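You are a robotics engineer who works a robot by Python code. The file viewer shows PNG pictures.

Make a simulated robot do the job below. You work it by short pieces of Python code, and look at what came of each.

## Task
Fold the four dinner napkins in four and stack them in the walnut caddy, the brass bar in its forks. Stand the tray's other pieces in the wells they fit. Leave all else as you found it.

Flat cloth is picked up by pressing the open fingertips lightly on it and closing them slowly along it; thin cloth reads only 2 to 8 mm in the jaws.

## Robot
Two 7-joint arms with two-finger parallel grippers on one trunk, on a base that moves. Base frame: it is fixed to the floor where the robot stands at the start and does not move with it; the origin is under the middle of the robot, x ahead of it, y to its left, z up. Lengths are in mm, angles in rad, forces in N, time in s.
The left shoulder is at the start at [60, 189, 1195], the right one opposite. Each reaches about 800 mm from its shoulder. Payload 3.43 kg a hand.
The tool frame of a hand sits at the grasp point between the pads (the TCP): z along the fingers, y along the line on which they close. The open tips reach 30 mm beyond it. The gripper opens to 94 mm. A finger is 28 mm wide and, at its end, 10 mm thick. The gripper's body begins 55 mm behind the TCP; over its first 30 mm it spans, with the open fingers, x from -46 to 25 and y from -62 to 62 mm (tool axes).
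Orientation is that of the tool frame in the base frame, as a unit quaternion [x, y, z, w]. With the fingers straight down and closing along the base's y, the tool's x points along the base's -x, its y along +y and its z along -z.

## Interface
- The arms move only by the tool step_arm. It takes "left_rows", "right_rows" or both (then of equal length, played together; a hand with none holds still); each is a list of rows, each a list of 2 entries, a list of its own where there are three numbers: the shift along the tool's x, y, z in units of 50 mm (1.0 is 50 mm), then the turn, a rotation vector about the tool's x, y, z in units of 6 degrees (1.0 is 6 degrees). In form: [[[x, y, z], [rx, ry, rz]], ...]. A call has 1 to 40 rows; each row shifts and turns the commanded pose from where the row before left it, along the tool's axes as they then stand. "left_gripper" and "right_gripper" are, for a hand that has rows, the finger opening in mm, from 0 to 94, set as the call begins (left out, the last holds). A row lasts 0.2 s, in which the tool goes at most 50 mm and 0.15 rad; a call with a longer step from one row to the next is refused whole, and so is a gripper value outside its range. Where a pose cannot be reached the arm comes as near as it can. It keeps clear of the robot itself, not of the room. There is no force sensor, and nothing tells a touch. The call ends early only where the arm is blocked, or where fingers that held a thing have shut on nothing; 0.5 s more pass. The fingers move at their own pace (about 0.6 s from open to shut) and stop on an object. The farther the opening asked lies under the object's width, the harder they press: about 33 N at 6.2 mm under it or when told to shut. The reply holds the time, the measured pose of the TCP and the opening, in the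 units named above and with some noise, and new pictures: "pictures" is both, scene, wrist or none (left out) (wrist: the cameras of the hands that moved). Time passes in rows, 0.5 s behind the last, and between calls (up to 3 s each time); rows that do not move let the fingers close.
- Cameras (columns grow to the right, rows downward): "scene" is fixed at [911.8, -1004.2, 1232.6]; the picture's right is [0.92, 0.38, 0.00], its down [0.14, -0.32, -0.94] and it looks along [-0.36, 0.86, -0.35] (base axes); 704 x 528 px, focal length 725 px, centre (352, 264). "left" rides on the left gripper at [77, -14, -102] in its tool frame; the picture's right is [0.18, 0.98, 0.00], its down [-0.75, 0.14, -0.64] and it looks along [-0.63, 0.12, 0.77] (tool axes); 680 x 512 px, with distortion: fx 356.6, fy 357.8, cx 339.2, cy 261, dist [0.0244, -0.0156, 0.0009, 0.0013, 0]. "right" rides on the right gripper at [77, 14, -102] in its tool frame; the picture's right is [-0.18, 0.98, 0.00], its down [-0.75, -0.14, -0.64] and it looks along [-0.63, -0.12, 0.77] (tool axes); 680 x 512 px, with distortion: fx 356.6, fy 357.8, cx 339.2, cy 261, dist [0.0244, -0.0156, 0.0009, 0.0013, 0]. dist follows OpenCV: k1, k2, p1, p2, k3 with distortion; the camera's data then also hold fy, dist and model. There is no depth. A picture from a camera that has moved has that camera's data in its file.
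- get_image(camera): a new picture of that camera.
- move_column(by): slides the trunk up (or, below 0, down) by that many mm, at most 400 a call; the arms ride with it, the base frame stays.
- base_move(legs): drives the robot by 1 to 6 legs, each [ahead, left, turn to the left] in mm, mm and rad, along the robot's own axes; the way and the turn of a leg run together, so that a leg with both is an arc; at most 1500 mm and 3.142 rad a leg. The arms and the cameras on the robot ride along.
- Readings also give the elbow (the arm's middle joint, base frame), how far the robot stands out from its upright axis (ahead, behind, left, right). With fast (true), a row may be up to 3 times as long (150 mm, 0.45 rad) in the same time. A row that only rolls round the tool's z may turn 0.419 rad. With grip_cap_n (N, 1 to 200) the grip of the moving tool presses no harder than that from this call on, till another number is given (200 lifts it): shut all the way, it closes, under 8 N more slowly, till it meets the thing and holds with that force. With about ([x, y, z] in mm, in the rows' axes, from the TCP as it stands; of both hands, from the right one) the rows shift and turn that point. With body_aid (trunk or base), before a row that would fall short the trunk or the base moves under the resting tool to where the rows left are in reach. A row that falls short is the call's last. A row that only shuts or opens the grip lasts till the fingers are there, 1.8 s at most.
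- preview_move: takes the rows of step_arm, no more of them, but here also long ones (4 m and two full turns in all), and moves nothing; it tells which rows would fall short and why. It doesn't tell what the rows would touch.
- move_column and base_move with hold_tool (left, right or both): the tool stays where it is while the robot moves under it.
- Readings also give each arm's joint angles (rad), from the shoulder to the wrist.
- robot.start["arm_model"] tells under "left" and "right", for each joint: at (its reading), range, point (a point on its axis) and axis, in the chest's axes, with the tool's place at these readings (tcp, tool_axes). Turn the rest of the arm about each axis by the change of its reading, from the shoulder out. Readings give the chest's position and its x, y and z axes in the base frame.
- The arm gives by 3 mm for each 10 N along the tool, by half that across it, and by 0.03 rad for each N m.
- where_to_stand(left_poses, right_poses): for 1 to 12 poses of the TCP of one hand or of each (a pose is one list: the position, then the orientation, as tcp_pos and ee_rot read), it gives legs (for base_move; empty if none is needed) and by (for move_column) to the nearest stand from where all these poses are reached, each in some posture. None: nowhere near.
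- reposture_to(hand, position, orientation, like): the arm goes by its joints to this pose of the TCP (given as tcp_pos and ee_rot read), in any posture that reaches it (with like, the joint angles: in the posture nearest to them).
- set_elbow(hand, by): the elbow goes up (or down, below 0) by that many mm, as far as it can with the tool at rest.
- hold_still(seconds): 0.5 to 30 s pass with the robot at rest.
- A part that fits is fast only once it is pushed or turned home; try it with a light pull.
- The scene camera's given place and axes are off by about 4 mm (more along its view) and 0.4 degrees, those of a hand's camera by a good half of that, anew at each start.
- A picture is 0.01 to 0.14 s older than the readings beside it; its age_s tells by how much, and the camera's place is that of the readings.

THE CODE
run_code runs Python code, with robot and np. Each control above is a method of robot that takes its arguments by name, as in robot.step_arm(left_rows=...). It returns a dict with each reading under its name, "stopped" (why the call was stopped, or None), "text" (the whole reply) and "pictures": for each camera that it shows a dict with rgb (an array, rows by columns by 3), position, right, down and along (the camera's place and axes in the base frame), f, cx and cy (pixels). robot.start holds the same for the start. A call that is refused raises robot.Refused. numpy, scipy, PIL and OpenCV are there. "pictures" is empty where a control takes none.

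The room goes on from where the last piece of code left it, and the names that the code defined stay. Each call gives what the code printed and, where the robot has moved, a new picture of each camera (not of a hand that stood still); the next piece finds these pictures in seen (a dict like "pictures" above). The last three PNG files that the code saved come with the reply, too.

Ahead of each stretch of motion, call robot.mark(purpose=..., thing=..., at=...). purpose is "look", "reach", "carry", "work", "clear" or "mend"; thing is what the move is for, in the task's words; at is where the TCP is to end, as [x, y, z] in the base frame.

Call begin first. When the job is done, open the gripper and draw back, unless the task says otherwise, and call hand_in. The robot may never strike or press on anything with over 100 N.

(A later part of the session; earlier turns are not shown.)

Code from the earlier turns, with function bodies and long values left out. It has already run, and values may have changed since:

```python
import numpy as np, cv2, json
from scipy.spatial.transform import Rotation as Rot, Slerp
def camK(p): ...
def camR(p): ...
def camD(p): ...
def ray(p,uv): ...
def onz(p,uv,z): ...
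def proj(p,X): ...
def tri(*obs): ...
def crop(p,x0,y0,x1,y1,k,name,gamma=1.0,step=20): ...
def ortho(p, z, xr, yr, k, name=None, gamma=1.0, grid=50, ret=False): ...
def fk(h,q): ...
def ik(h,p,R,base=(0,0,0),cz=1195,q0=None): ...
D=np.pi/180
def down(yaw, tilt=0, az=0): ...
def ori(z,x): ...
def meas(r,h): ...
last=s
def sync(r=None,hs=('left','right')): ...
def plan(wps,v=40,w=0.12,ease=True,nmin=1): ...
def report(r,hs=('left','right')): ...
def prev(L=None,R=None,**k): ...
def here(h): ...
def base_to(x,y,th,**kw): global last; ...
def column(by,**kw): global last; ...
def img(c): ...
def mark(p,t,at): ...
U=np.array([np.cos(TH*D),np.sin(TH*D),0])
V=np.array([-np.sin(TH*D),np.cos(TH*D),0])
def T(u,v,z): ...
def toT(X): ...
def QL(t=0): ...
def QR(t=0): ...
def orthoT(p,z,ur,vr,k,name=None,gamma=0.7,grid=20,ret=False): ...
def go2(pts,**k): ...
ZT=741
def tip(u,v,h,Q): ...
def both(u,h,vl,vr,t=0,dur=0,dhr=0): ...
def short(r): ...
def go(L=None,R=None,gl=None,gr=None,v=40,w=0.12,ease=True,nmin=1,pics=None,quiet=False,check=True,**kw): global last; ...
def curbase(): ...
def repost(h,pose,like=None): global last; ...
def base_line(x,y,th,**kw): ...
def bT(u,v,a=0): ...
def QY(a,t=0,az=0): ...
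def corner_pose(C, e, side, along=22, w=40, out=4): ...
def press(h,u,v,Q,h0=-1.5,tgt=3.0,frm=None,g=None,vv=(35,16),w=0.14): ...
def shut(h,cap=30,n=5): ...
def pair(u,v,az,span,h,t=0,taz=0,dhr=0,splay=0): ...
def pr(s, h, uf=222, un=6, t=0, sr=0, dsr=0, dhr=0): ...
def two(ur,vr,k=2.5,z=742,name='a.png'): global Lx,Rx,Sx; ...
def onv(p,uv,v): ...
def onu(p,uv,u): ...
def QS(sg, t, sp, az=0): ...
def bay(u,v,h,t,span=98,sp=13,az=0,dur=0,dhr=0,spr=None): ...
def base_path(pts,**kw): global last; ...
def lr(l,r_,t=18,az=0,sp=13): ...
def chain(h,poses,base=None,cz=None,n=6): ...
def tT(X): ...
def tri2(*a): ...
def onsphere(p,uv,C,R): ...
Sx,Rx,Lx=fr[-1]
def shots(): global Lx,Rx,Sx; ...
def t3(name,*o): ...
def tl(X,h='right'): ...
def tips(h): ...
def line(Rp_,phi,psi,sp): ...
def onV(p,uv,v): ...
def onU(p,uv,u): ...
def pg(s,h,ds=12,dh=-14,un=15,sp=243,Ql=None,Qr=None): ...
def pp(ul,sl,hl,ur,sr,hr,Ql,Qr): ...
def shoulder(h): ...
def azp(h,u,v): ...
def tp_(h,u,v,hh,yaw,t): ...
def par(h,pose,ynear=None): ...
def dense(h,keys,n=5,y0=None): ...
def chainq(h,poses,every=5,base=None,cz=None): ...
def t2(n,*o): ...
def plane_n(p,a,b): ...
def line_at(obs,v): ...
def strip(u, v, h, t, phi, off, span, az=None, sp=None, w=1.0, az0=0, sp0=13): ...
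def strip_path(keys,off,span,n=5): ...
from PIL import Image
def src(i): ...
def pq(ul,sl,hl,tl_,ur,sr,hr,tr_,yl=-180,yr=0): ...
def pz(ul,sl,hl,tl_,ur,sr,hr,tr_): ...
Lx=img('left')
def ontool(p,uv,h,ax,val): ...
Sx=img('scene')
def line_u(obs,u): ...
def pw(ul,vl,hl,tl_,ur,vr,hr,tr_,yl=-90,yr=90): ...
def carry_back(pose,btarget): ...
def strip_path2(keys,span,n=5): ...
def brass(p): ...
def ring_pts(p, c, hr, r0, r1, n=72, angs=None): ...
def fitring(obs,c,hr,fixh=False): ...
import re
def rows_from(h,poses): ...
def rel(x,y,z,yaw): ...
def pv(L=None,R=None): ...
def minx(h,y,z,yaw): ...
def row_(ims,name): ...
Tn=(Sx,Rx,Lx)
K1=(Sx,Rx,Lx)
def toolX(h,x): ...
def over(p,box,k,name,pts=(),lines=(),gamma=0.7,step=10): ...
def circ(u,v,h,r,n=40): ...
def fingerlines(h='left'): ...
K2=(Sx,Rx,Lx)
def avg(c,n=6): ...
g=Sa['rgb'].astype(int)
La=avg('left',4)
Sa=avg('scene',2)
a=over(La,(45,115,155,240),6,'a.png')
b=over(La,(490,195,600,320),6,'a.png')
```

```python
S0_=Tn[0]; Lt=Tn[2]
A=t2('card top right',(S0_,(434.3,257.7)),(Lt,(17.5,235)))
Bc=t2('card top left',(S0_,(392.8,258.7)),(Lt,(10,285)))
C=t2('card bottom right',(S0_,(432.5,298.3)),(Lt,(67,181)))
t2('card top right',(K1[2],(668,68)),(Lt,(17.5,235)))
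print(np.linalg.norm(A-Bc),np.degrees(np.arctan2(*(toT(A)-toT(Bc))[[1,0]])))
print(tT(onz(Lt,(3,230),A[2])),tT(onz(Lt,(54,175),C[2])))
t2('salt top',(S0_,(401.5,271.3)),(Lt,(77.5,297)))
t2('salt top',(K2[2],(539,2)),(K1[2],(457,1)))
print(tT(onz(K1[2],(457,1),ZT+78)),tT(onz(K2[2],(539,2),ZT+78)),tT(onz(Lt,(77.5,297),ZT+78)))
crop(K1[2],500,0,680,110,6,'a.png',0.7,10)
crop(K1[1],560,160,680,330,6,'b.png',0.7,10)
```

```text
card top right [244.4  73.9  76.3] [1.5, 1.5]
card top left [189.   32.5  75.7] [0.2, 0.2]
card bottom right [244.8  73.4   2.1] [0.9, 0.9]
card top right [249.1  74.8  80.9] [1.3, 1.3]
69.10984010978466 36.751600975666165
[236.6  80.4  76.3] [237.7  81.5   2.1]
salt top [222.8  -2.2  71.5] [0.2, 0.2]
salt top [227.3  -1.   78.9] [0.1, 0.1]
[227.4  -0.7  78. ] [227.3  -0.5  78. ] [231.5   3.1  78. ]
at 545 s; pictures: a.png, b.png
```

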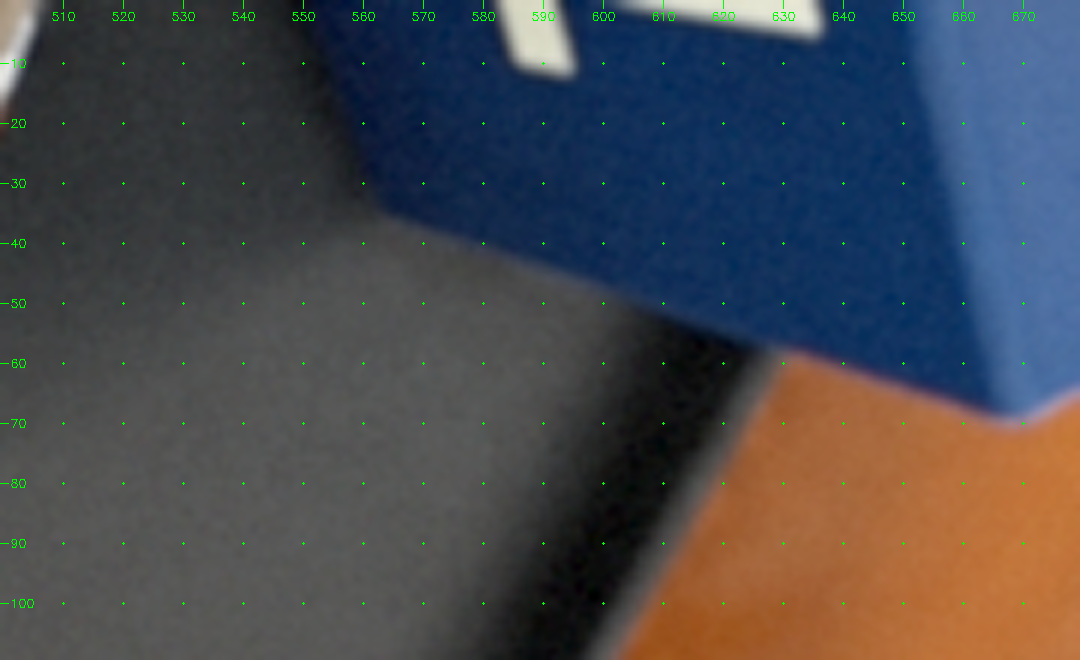

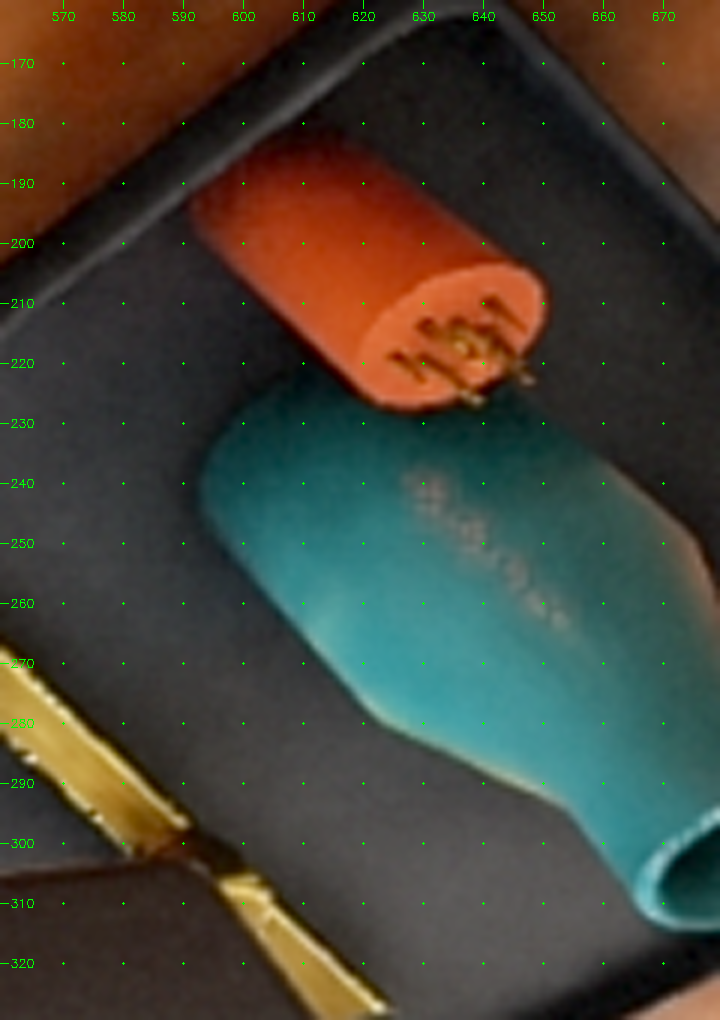

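```python
yc=36.8-180
Qc=QY(yc)
path=[tip(563.8,244,108,QY(0)),tip(500,215,135,QY(-28)),tip(350,135,130,QY(-100)),tip(236,74,98,Qc)]
print(pv(L=path+[tip(216,59,80,Qc),tip(216,59,52,Qc),tip(216,59,75,Qc),tip(260,90,135,Qc)])['text'])
```

```text
left hand would fall short: row 5, 8 (row 5: the arm would meet the robot's body; short by 21.0 mm and 0.0 rad; another posture of the arm reaches the last pose; with body_aid the robot looks for a place from which the rows are in reach)
at 545 s; pictures: scene
```

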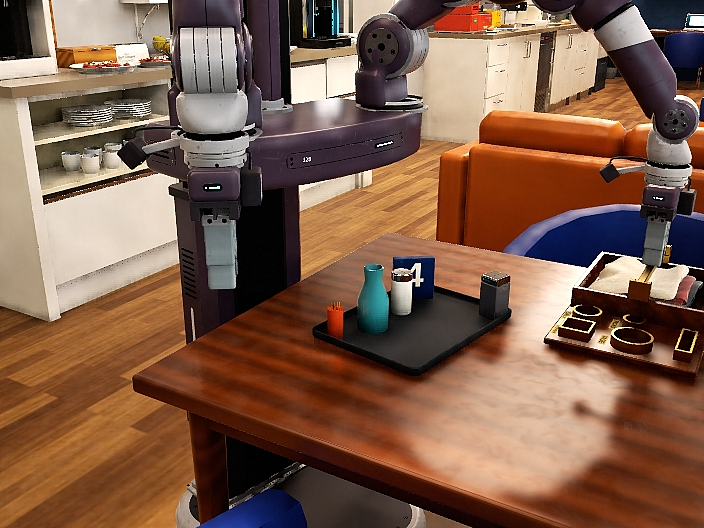

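```python
e=np.array([np.cos(36.8*D),np.sin(36.8*D)]); c0=np.array([213.7,57.2])
def sh(t):
    m=re.search(r'row (\d+): (.*?); short by ([\d.]+) mm',t); return 'ok' if not m else (m.group(1),m.group(2)[-12:],float(m.group(3)))
for tilt in (0,4,8):
    Q=QY(yc,tilt,36.8+180)
    for h in (52,70,90,110,135):
        r=pv(L=path[:2]+[tip(350,135,130,QY(-100)),tip(*(c0+70*e),h,Q),tip(*(c0-30*e),h,Q)])
        s=sh(r['text']); print(tilt,h,s, '' if s=='ok' else round(s[2]-30,1))
```

```text
0 52 ('5', "robot's body", 23.0) -7.0
0 70 ('5', "robot's body", 23.0) -7.0
0 90 ('5', "robot's body", 49.0) 19.0
0 110 ('5', "robot's body", 50.0) 20.0
0 135 ('5', "robot's body", 50.0) 20.0
4 52 ('5', "robot's body", 10.0) -20.0
4 70 ('5', "robot's body", 10.0) -20.0
4 90 ('5', "robot's body", 40.0) 10.0
4 110 ('5', "robot's body", 42.0) 12.0
4 135 ('5', "robot's body", 45.0) 15.0
8 52 ok 
8 70 ok 
8 90 ('5', "robot's body", 31.0) 1.0
8 110 ('5', "robot's body", 34.0) 4.0
8 135 ('5', "robot's body", 37.0) 7.0
at 545 s; pictures: scene
```

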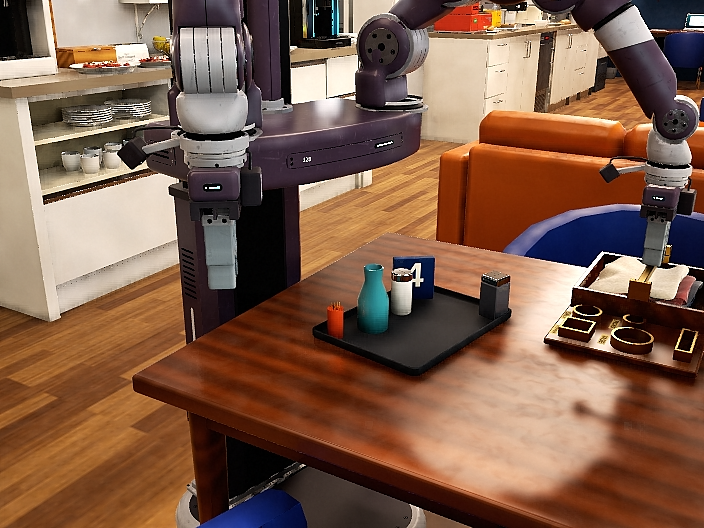

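```python
Qc=QY(yc,5,36.8+180)
for t in (0,1,2,3):
    Qs=Rot.from_rotvec(V*(-t*D))*Rot.from_euler('z',(-90-yc)*D)*Qc
    print(t,Qs.apply([0,0,1])@U,sh(pv(L=path[:2]+[tip(560,100,130,Qs),tip(620,72,100,Qs),tip(648,72,80,Qs),tip(648,72,58,Qs)])['text']))
mark('clear','brass bar',path[0][0])
go(L=here('left'),gl=30,nmin=1,ease=False,check=False,quiet=True)
print(last['left_grip_width'])
go(L=[path[0]],v=20,ease=False,quiet=True)
mark('reach','table number card',tip(*(c0+2*e),52,Qc)[0])
go(L=[tip(505,218,135,QY(-28)),tip(350,140,130,QY(-105,3,216)),tip(*(c0+36*e),98,Qc)],v=40,w=0.135)
shots(); C1=(Sx,Rx,Lx)
Image.fromarray(cv2.resize(Lx['rgb'],None,fx=1.6,fy=1.6,interpolation=cv2.INTER_CUBIC)).save('l.png')
crop(Sx,590,215,704,320,8,'a.png',0.7,10)
```

```text
0 1.3608623879495253e-17 ok
1 0.017385994761764095 ok
2 0.03476669358110183 ok
3 0.05213680212878225 ok
30.0
left pos [601.  104.4 868.7] err [-0.3 -0.8 -0.2] aerr 0.004 grip 30.0 q [-0.311, -0.234, 1.335, 1.929, 0.503, 0.164, -2.443]
at 552 s; pictures: scene, left, l.png, a.png
```

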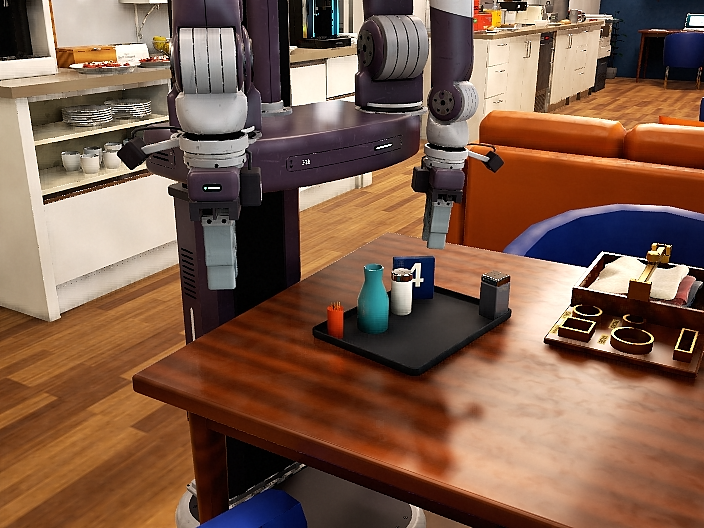

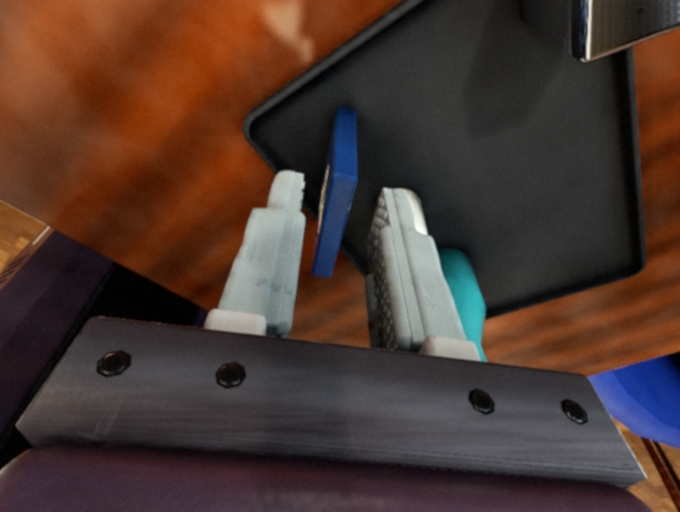

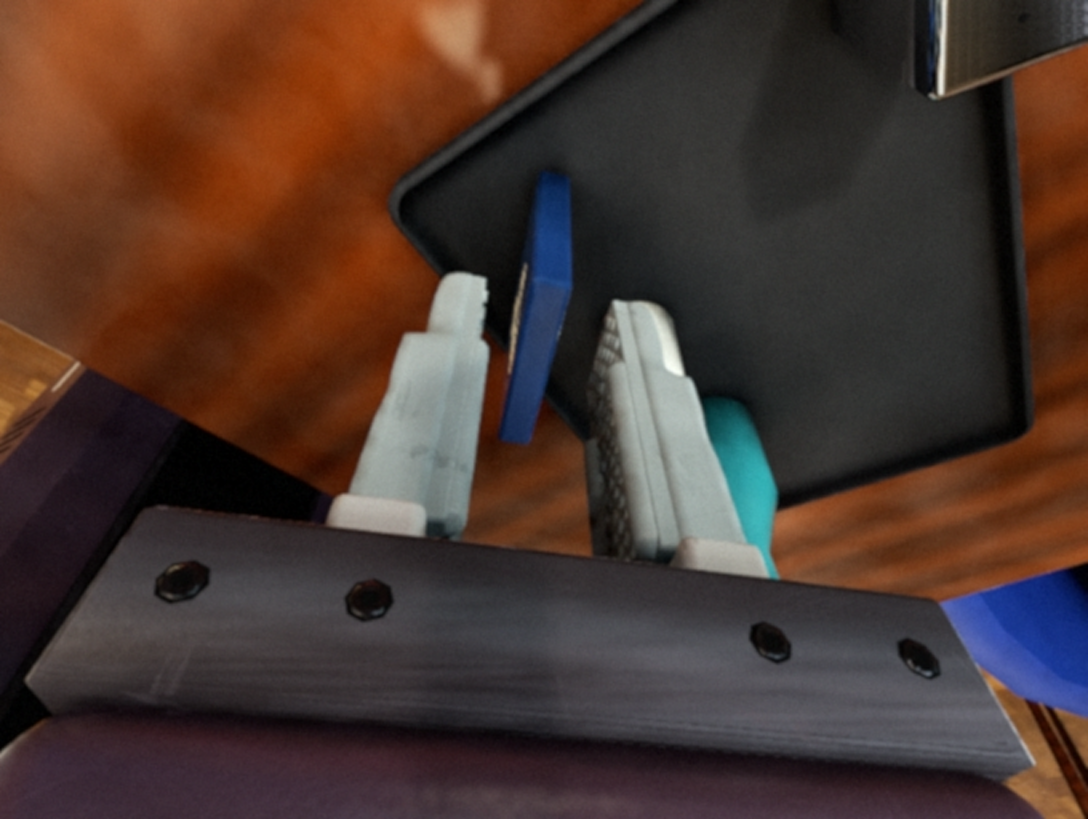

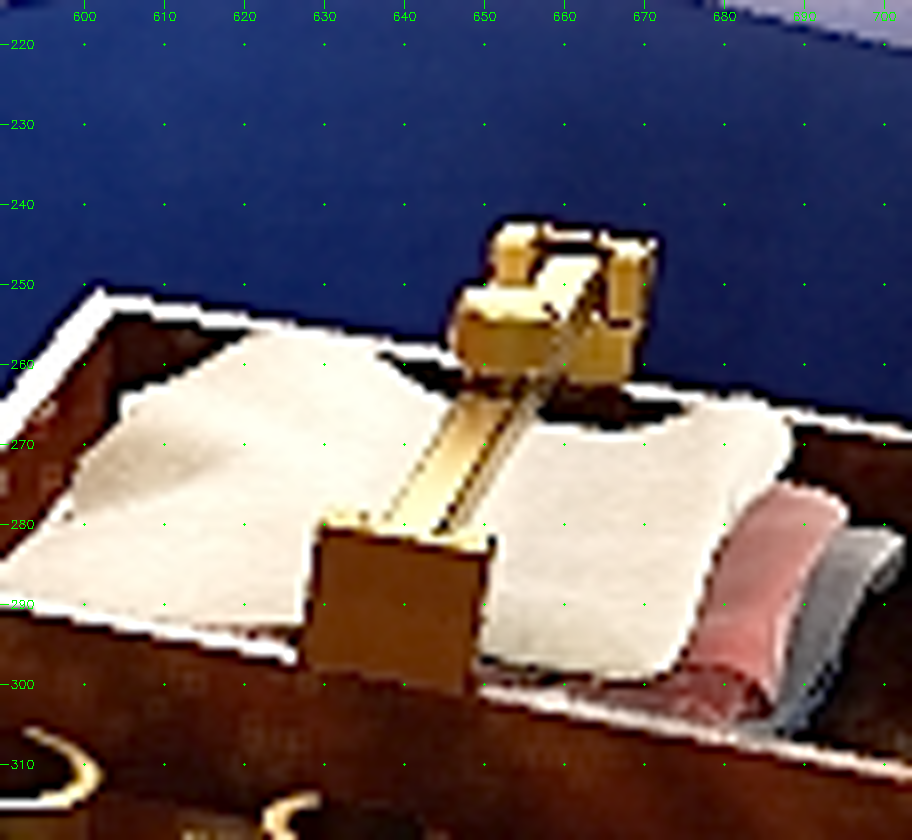

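```python
La=avg('left',4); C1=(Sx,Rx,La)
over(La,(290,95,390,290),5,'a.png',gamma=0.6)
for hh in (76,80):
    P=[tT(onz(La,uv,ZT+hh)) for uv in [(333,175),(357,178.5),(312.5,276),(331.5,278)]]; print(hh,P,np.mean(P,0))
print([tT(onz(La,uv,ZT+5)) for uv in [(338,108),(356,110)]])
```

```text
76 [array([238.8,  81. ,  76. ]), array([246. ,  72.1,  76. ]), array([181.8,  38.6,  76. ]), array([189.3,  29.6,  76. ])] [214.   55.3  76. ]
80 [array([240.5,  82.7,  80. ]), array([247.5,  74. ,  80. ]), array([185.1,  41.4,  80. ]), array([192.4,  32.7,  80. ])] [216.4  57.7  80. ]
[array([241.2,  82.5,   5. ]), array([248.5,  74.3,   5. ])]
at 552 s; pictures: a.png
```

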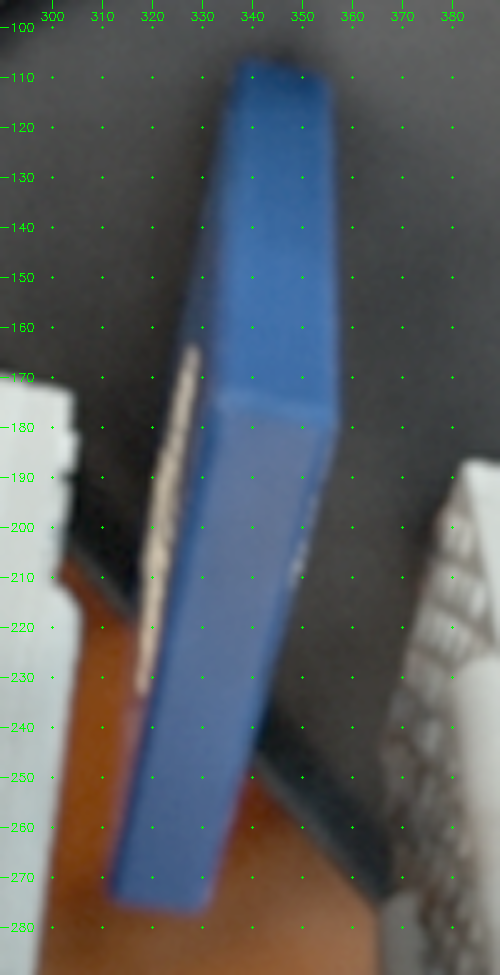

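```python
cc=np.array([215.8,58.4])
go(L=[tip(*(cc+14*e),70,Qc),tip(*cc,52,Qc)],v=[22,14])
shut('left',14,5)
La=avg('left',4); Sa=avg('scene',1); C2=(Sa,None,La)
over(La,(260,90,430,340),4,'a.png',gamma=0.6);
```

```text
left pos [572.4  88.9 822.3] err [ 0.4  0.3 -0.6] aerr 0.005 grip 30.0 q [-0.487, -0.253, 1.625, 1.705, 0.805, 0.115, -2.569]
left pos [572.   89.2 822.5] err [-0.   0.6 -0.4] aerr 0.005 grip 15.2 q [-0.485, -0.267, 1.635, 1.705, 0.806, 0.115, -2.571]
at 557 s; pictures: scene, left, a.png
```

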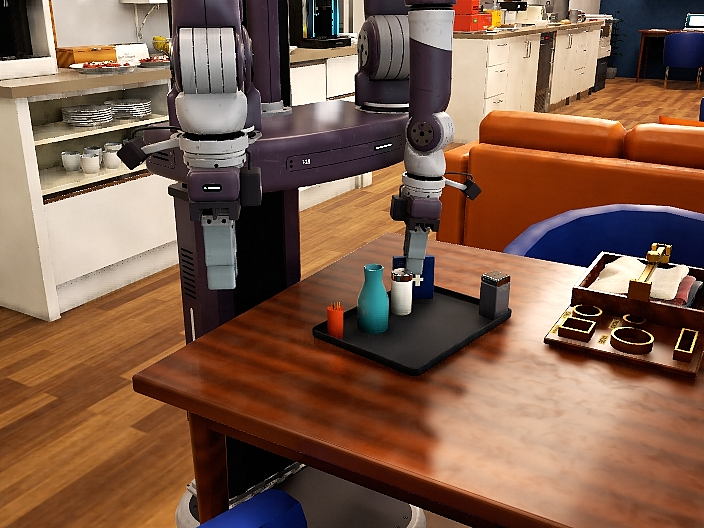

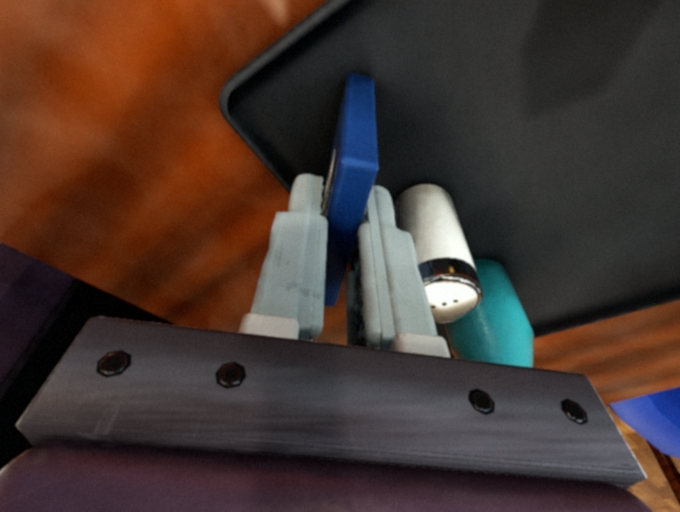

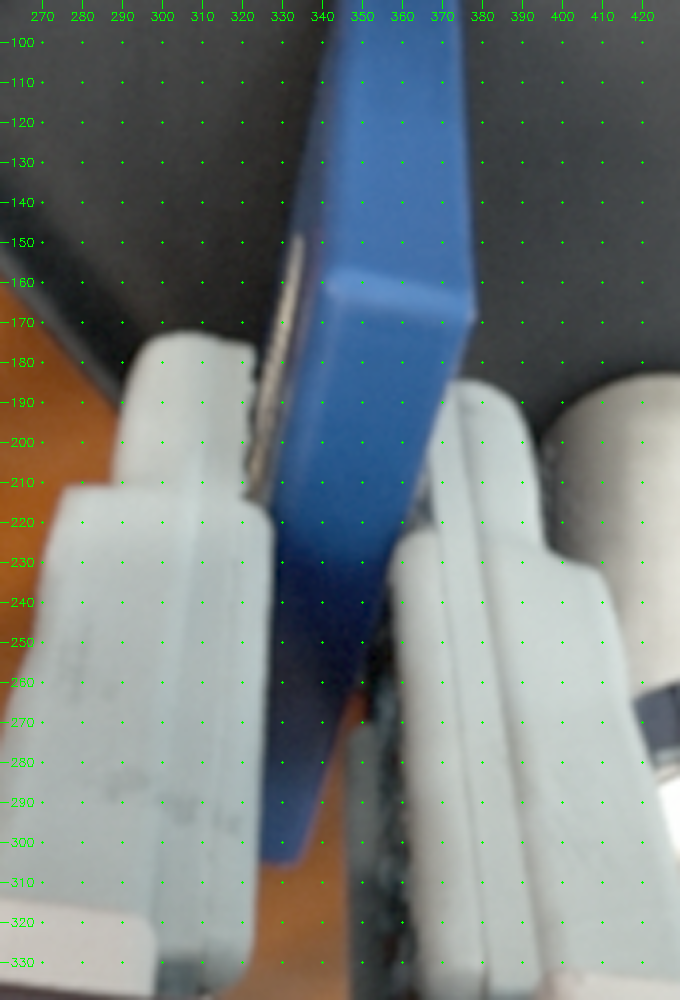

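```python
r=robot.get_image(camera='left'); print({k:v for k,v in r.items() if k not in('pictures',)})
La=avg('left',4)
over(La,(260,60,430,340),4,'a.png',gamma=0.6);
```

```text
{'stopped': None, 'text': 'taken', 'taken': ''}
at 557 s; pictures: a.png
```

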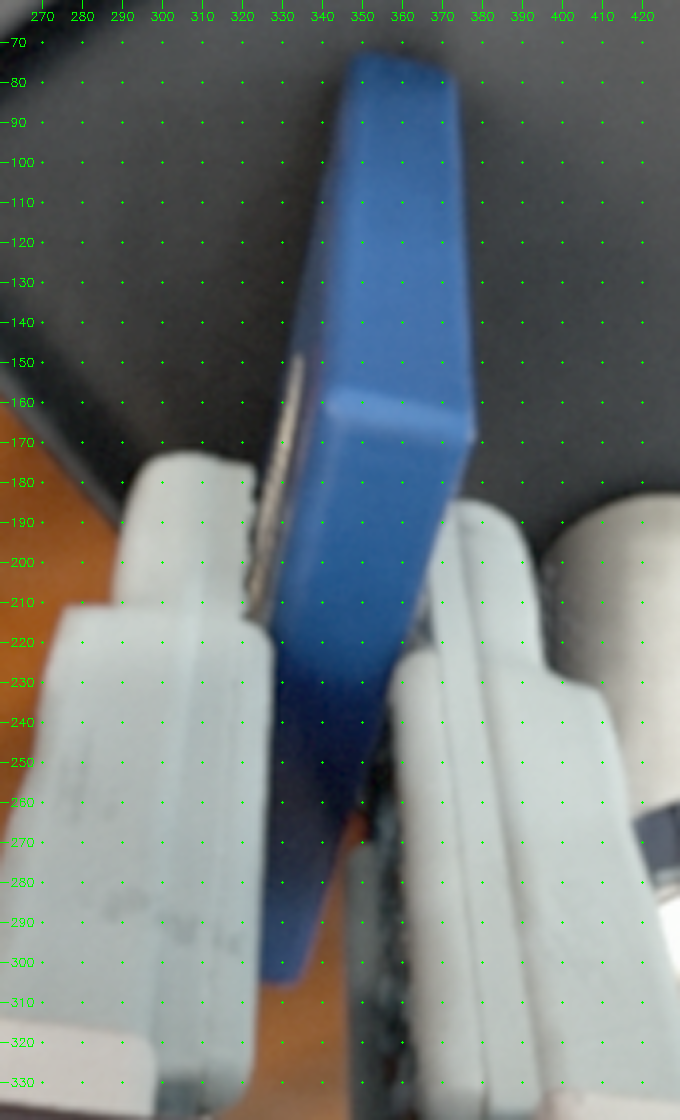

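```python
def rz(Q,a): return Rot.from_euler('z',a*D)*Q
Qs=rz(Qc,-90-yc)
mark('carry','table number card',tip(645,74,59,Qs)[0])
go(L=[tip(*(cc+3*e),68,Qc),tip(*(cc+36*e),102,Qc),tip(325,98,142,rz(Qc,15)),tip(430,88,140,rz(Qc,35)),tip(600,75,108,Qs),tip(645,74,86,Qs)],v=[14,24,34,38,38,22])
La=avg('left',4); Sa=avg('scene',1); C3=(Sa,None,La)
over(La,(280,10,430,260),4,'a.png',gamma=0.6);
crop(Sa,640,260,704,370,9,'b.png',0.7,10)
```

```text
left pos [997.4  47.2 857.5] err [-0.   0.4  0.6] aerr 0.005 grip 14.8 q [0.077, 1.257, 0.096, 0.871, 0.112, 0.906, -1.466]
at 560 s; pictures: scene, left, a.png, b.png
```

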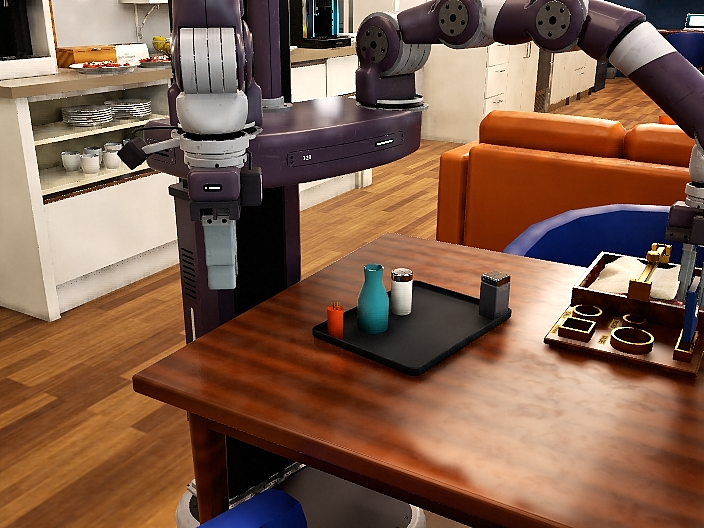

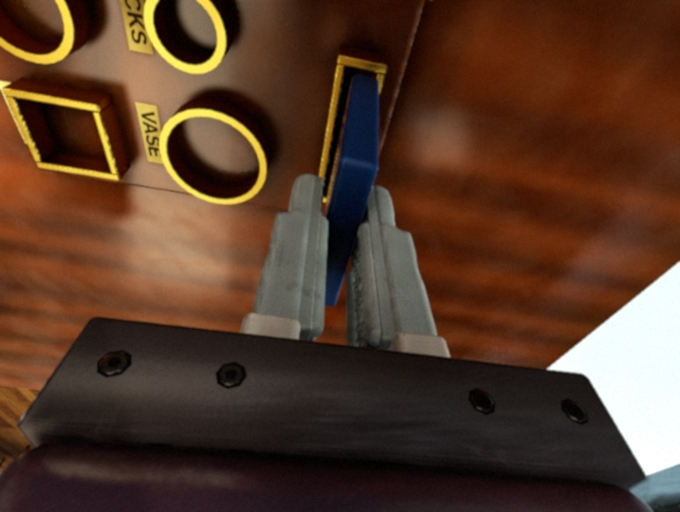

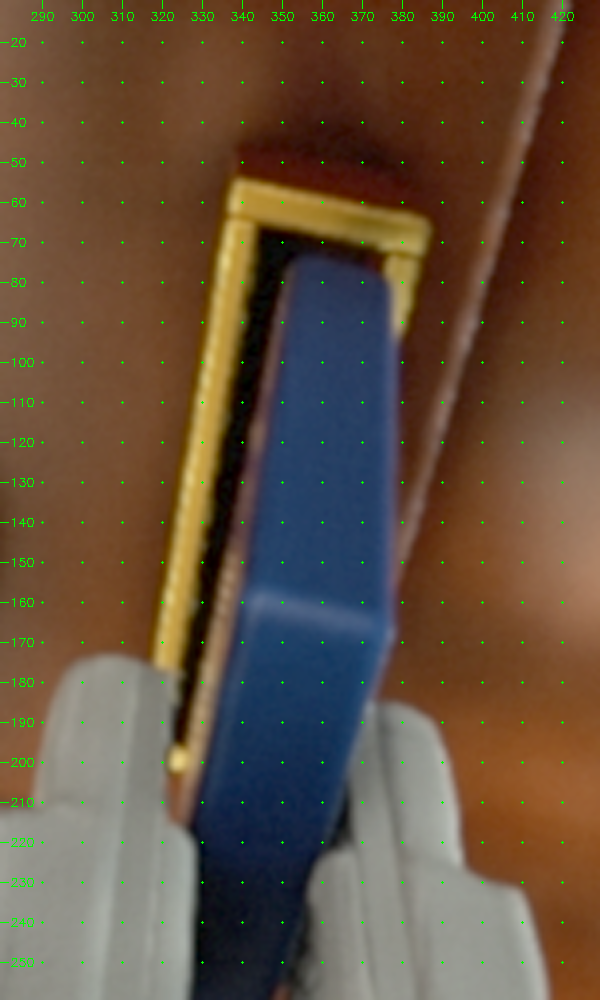

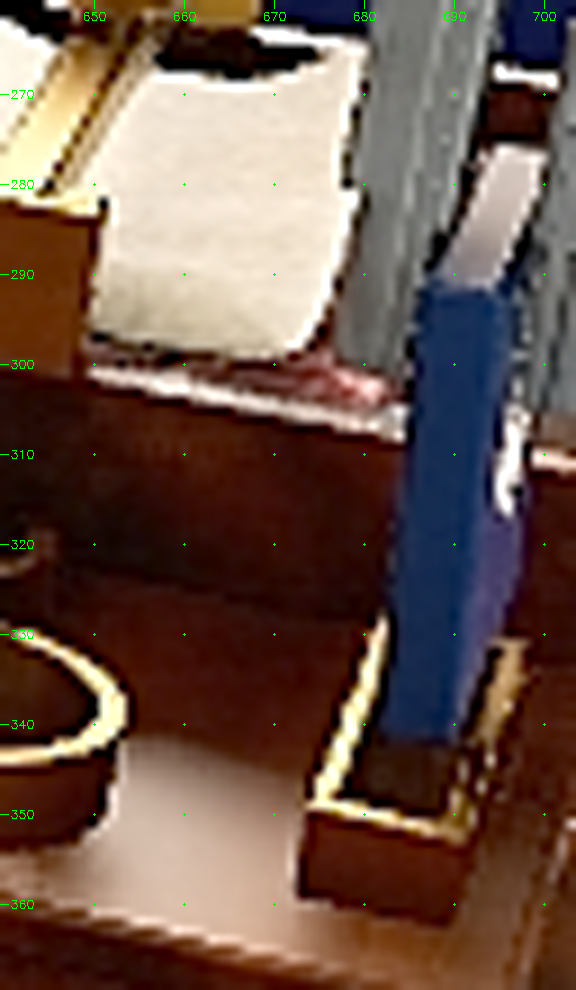

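```python
La=C3[2]; Sa=C3[0]
for b in (0,4):
    print('bias',b)
    print(' card bottom',[tT(onz(La,uv,ZT+39.6+b)) for uv in [(351,73),(377,77.5)]])
    print(' card top',[tT(onz(La,uv,ZT+110.6+b)) for uv in [(341.5,159),(377,166)]], tT(onz(La,(334,305),ZT+110.6+b)))
    print(' slot inner',[tT(onz(La,uv,ZT+25+b)) for uv in [(343.5,65.5),(376,72),(325,177)]],'outer',[tT(onz(La,uv,ZT+25+b)) for uv in [(337,54),(387.5,64.5),(318,175),(322,202)]])
print('scene card bottom',[tT(onV(Sa,uv,33)) for uv in [(681.7,341.5),(690,342.3)]],'top',[tT(onV(Sa,uv,33)) for uv in [(686.7,290.5),(695,291.7)]])
print('scene slot',[tT(onV(Sa,uv,26.5)) for uv in [(673.3,349.8),(692,353),(672.5,359),(690.3,362.5)]])
row_([orthoT(La,ZT+27,(620,675),(20,130),7,None,0.7,10,True)],'a.png')
orthoT(La,ZT+27,(460,620),(0,140),6,'b.png',0.7,10)
```

```text
bias 0
 card bottom [array([641.9, 111.2,  39.6]), array([653.8, 111.6,  39.6])]
 card top [array([639.2, 108.1, 110.6]), array([650.6, 107.9, 110.6])] [650.   35.7 110.6]
 slot inner [array([638.8, 109.3,  25. ]), array([654.7, 109.5,  25. ]), array([639.9,  47.7,  25. ])] outer [array([634.8, 113.5,  25. ]), array([659.2, 113.7,  25. ]), array([635.6,  48.2,  25. ]), array([641. ,  29.4,  25. ])]
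bias 4
 card bottom [array([641.6, 112.4,  43.6]), array([653.2, 112.8,  43.6])]
 card top [array([638.8, 110.3, 114.6]), array([649.8, 110.1, 114.6])] [649.2  40.7 114.6]
 slot inner [array([638.6, 110.4,  29. ]), array([654.2, 110.6,  29. ]), array([639.7,  50.2,  29. ])] outer [array([634.7, 114.5,  29. ]), array([658.6, 114.8,  29. ]), array([635.5,  50.7,  29. ]), array([640.7,  32.3,  29. ])]
scene card bottom [array([639.7,  33. ,  37.6]), array([650.1,  33. ,  39. ])] top [array([634.8,  33. , 113.1]), array([645. ,  33. , 113.5])]
scene slot [array([631.5,  26.5,  25.5]), array([655.3,  26.5,  26.8]), array([632.5,  26.5,  11.4]), array([655.3,  26.5,  12.2])]
at 560 s; pictures: a.png, b.png
```

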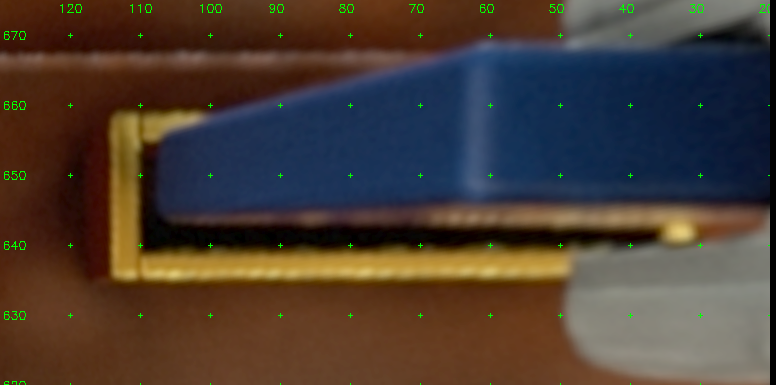

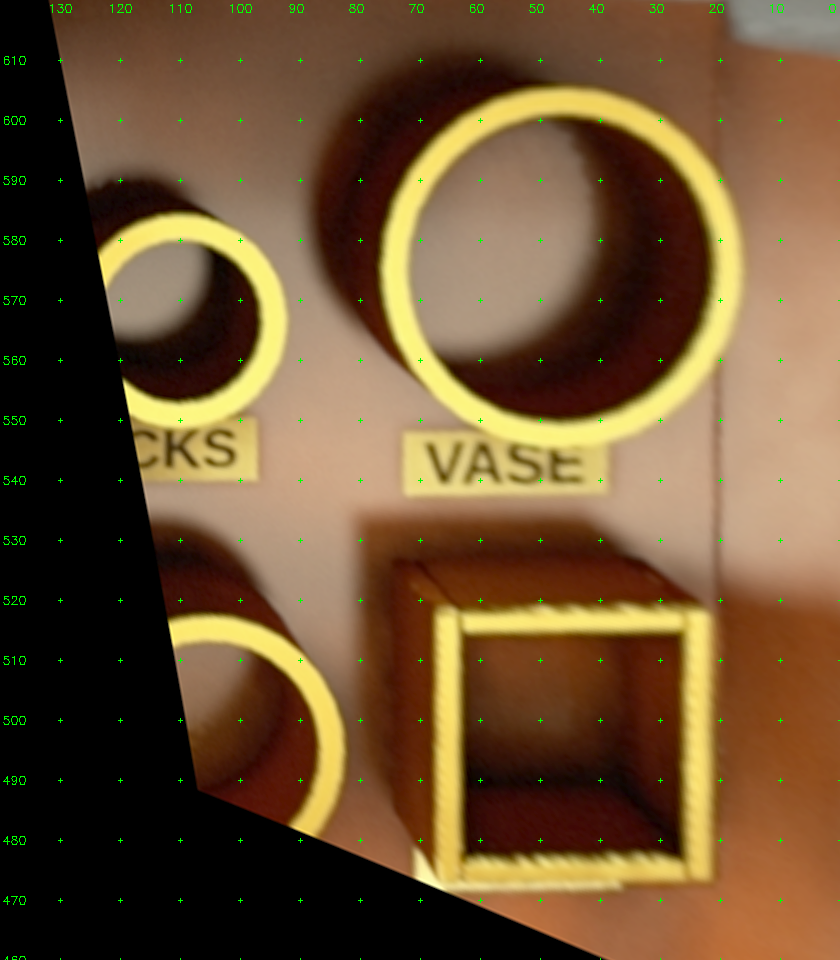

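```python
go(L=[tip(643.9,70.6,78,Qs),tip(643.9,70.6,69,Qs)],v=[6,5],ease=False)
La=avg('left',4); Sa=avg('scene',1); C4=(Sa,None,La)
a=over(La,(280,10,430,260),4,'a.png',gamma=0.6)
b=over(Sa,(640,270,704,375),9,'b.png'); row_([a,b],'a.png')
import os; os.remove('b.png')
```

```text
left pos [995.9  43.3 840.4] err [ 0.  -0.3  0.5] aerr 0.003 grip 14.8 q [0.07, 1.3, 0.096, 0.841, 0.113, 0.892, -1.463]
at 562 s; pictures: scene, left, a.png
```

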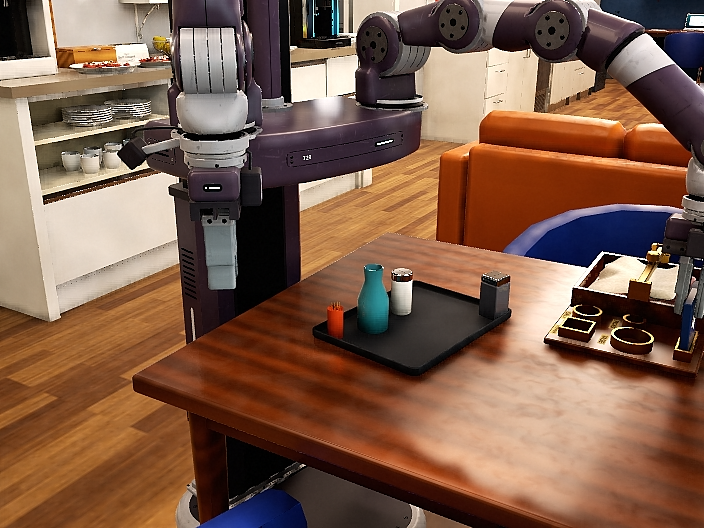

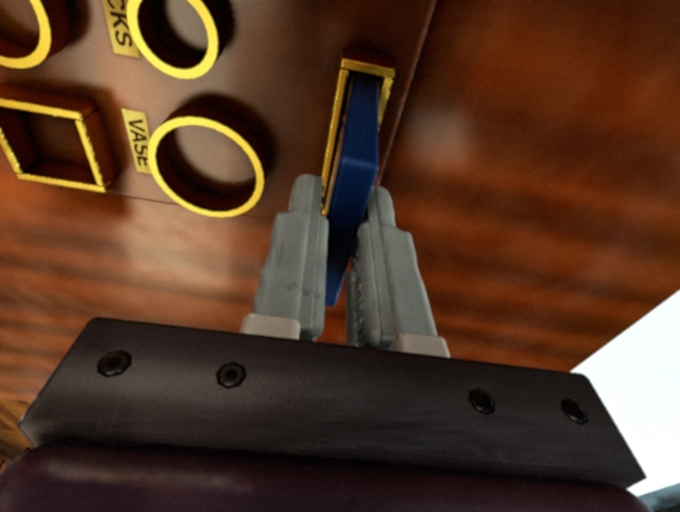

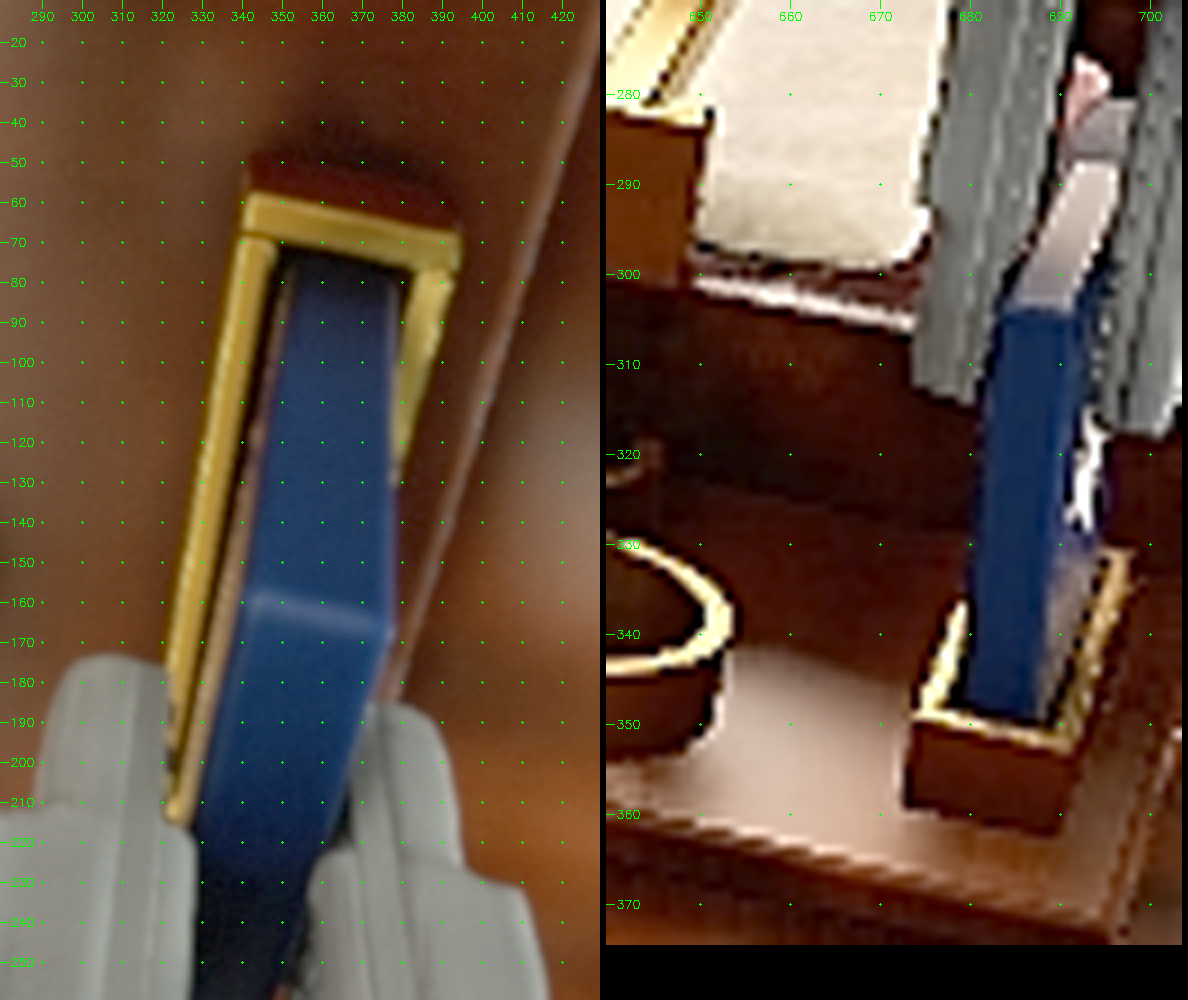

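```python
go(L=[tip(644.2,70.8,58,Qs)],v=5,ease=False)
La=avg('left',3); Sa=avg('scene',1); C5=(Sa,None,La)
a=over(La,(280,10,430,260),4,'a.png',gamma=0.6)
b=over(Sa,(640,270,704,375),9,'a.png'); row_([a,b],'a.png')
# pepper from the stored views
for nm,p,uvs in (('Tn left',Tn[2],[(134.5,183),(181,184),(191,220.5),(147,219.5)]),('Tn right',Tn[1],[(533,215.5),(583.5,206),(578.5,238.5),(532.5,245.5)])):
    for hh in (75,79):
        P=np.array([tT(onz(p,uv,ZT+hh)) for uv in uvs]); d=np.roll(P,-1,0)-P
        print(nm,hh,P.mean(0).round(1),np.linalg.norm(d,axis=1).round(1),np.degrees(np.arctan2(d[:,1],d[:,0])).round(1))
```

```text
left pos [995.7  43.2 832. ] err [-0.5 -0.5  3.1] aerr 0.002 grip 14.8 q [0.068, 1.325, 0.094, 0.822, 0.113, 0.885, -1.463]
Tn left 75 [358.9  63.8  75. ] [30.8 31.8 31.6 31.4] [ -19.7 -110.4  159.4   68.1]
Tn left 79 [361.6  65.8  79. ] [30.2 31.1 31.1 30.8] [ -19.9 -110.3  159.5   68.1]
Tn right 75 [360.2  51.9  75. ] [32.8 31.8 32.3 31. ] [ 159.9   71.5  -21.6 -107.4]
Tn right 79 [360.6  47.7  79. ] [32.2 31.2 31.7 30.5] [ 159.8   71.5  -21.5 -107.5]
at 563 s; pictures: scene, left, a.png
```

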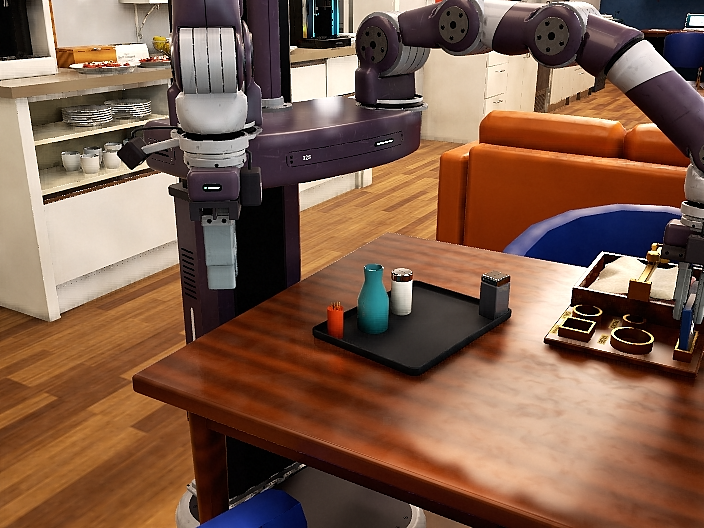

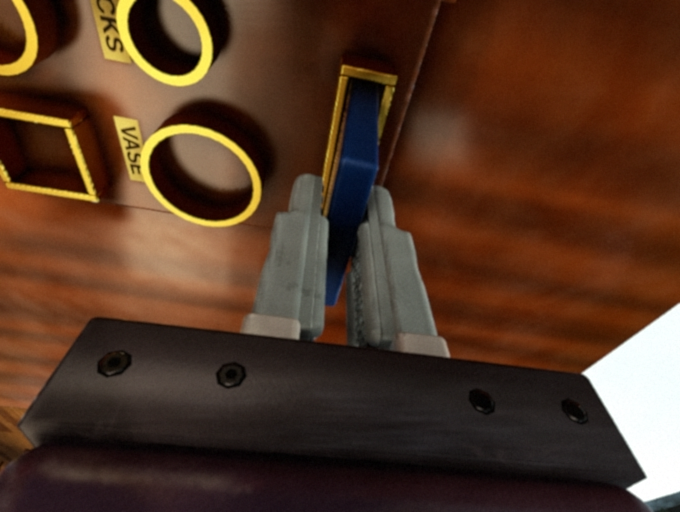

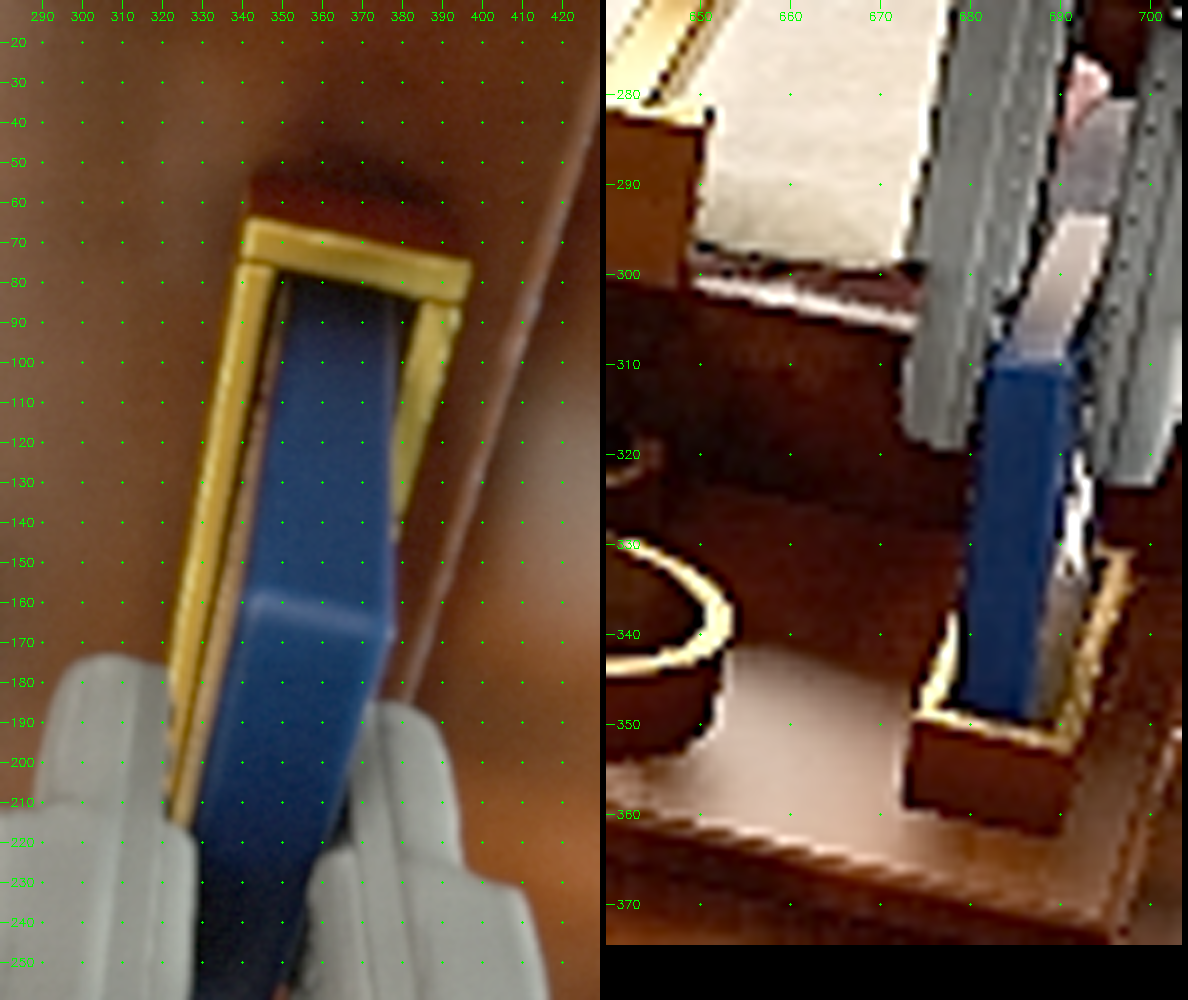

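```python
mark('clear','table number card',tip(645,72,100,Qs)[0])
go(L=[tip(644.8,70.8,60.5,Qs)],gl=32,nmin=3,ease=False,check=False,quiet=True)
print(last['left_grip_width'])
go(L=[tip(645.5,71.5,99,rz(Rot.from_rotvec(-V*1.5*D)*Qs,0))],v=20,ease=False,quiet=True)
Qp=QY(-110)
mark('reach','pepper',tip(360,64,32,Qp)[0])
go(L=[tip(590,72,115,QY(-94,2,-60)),tip(420,68,115,QY(-107)),tip(361,65,95,Qp)],gl=54,v=[30,40,25])
La=avg('left',4); Sa=avg('scene',1); P1=(Sa,None,La)
over(La,(250,80,440,280),5,'a.png',gamma=0.7);
crop(Sa,640,280,704,375,8,'b.png',0.7,10)
```

```text
31.8
left pos [713.9  73.6 866.5] err [-0.6 -0.5  0.5] aerr 0.007 grip 54.0 q [-0.201, 0.438, 0.644, 1.963, -0.037, 0.091, -1.436]
at 568 s; pictures: scene, left, a.png, b.png
```

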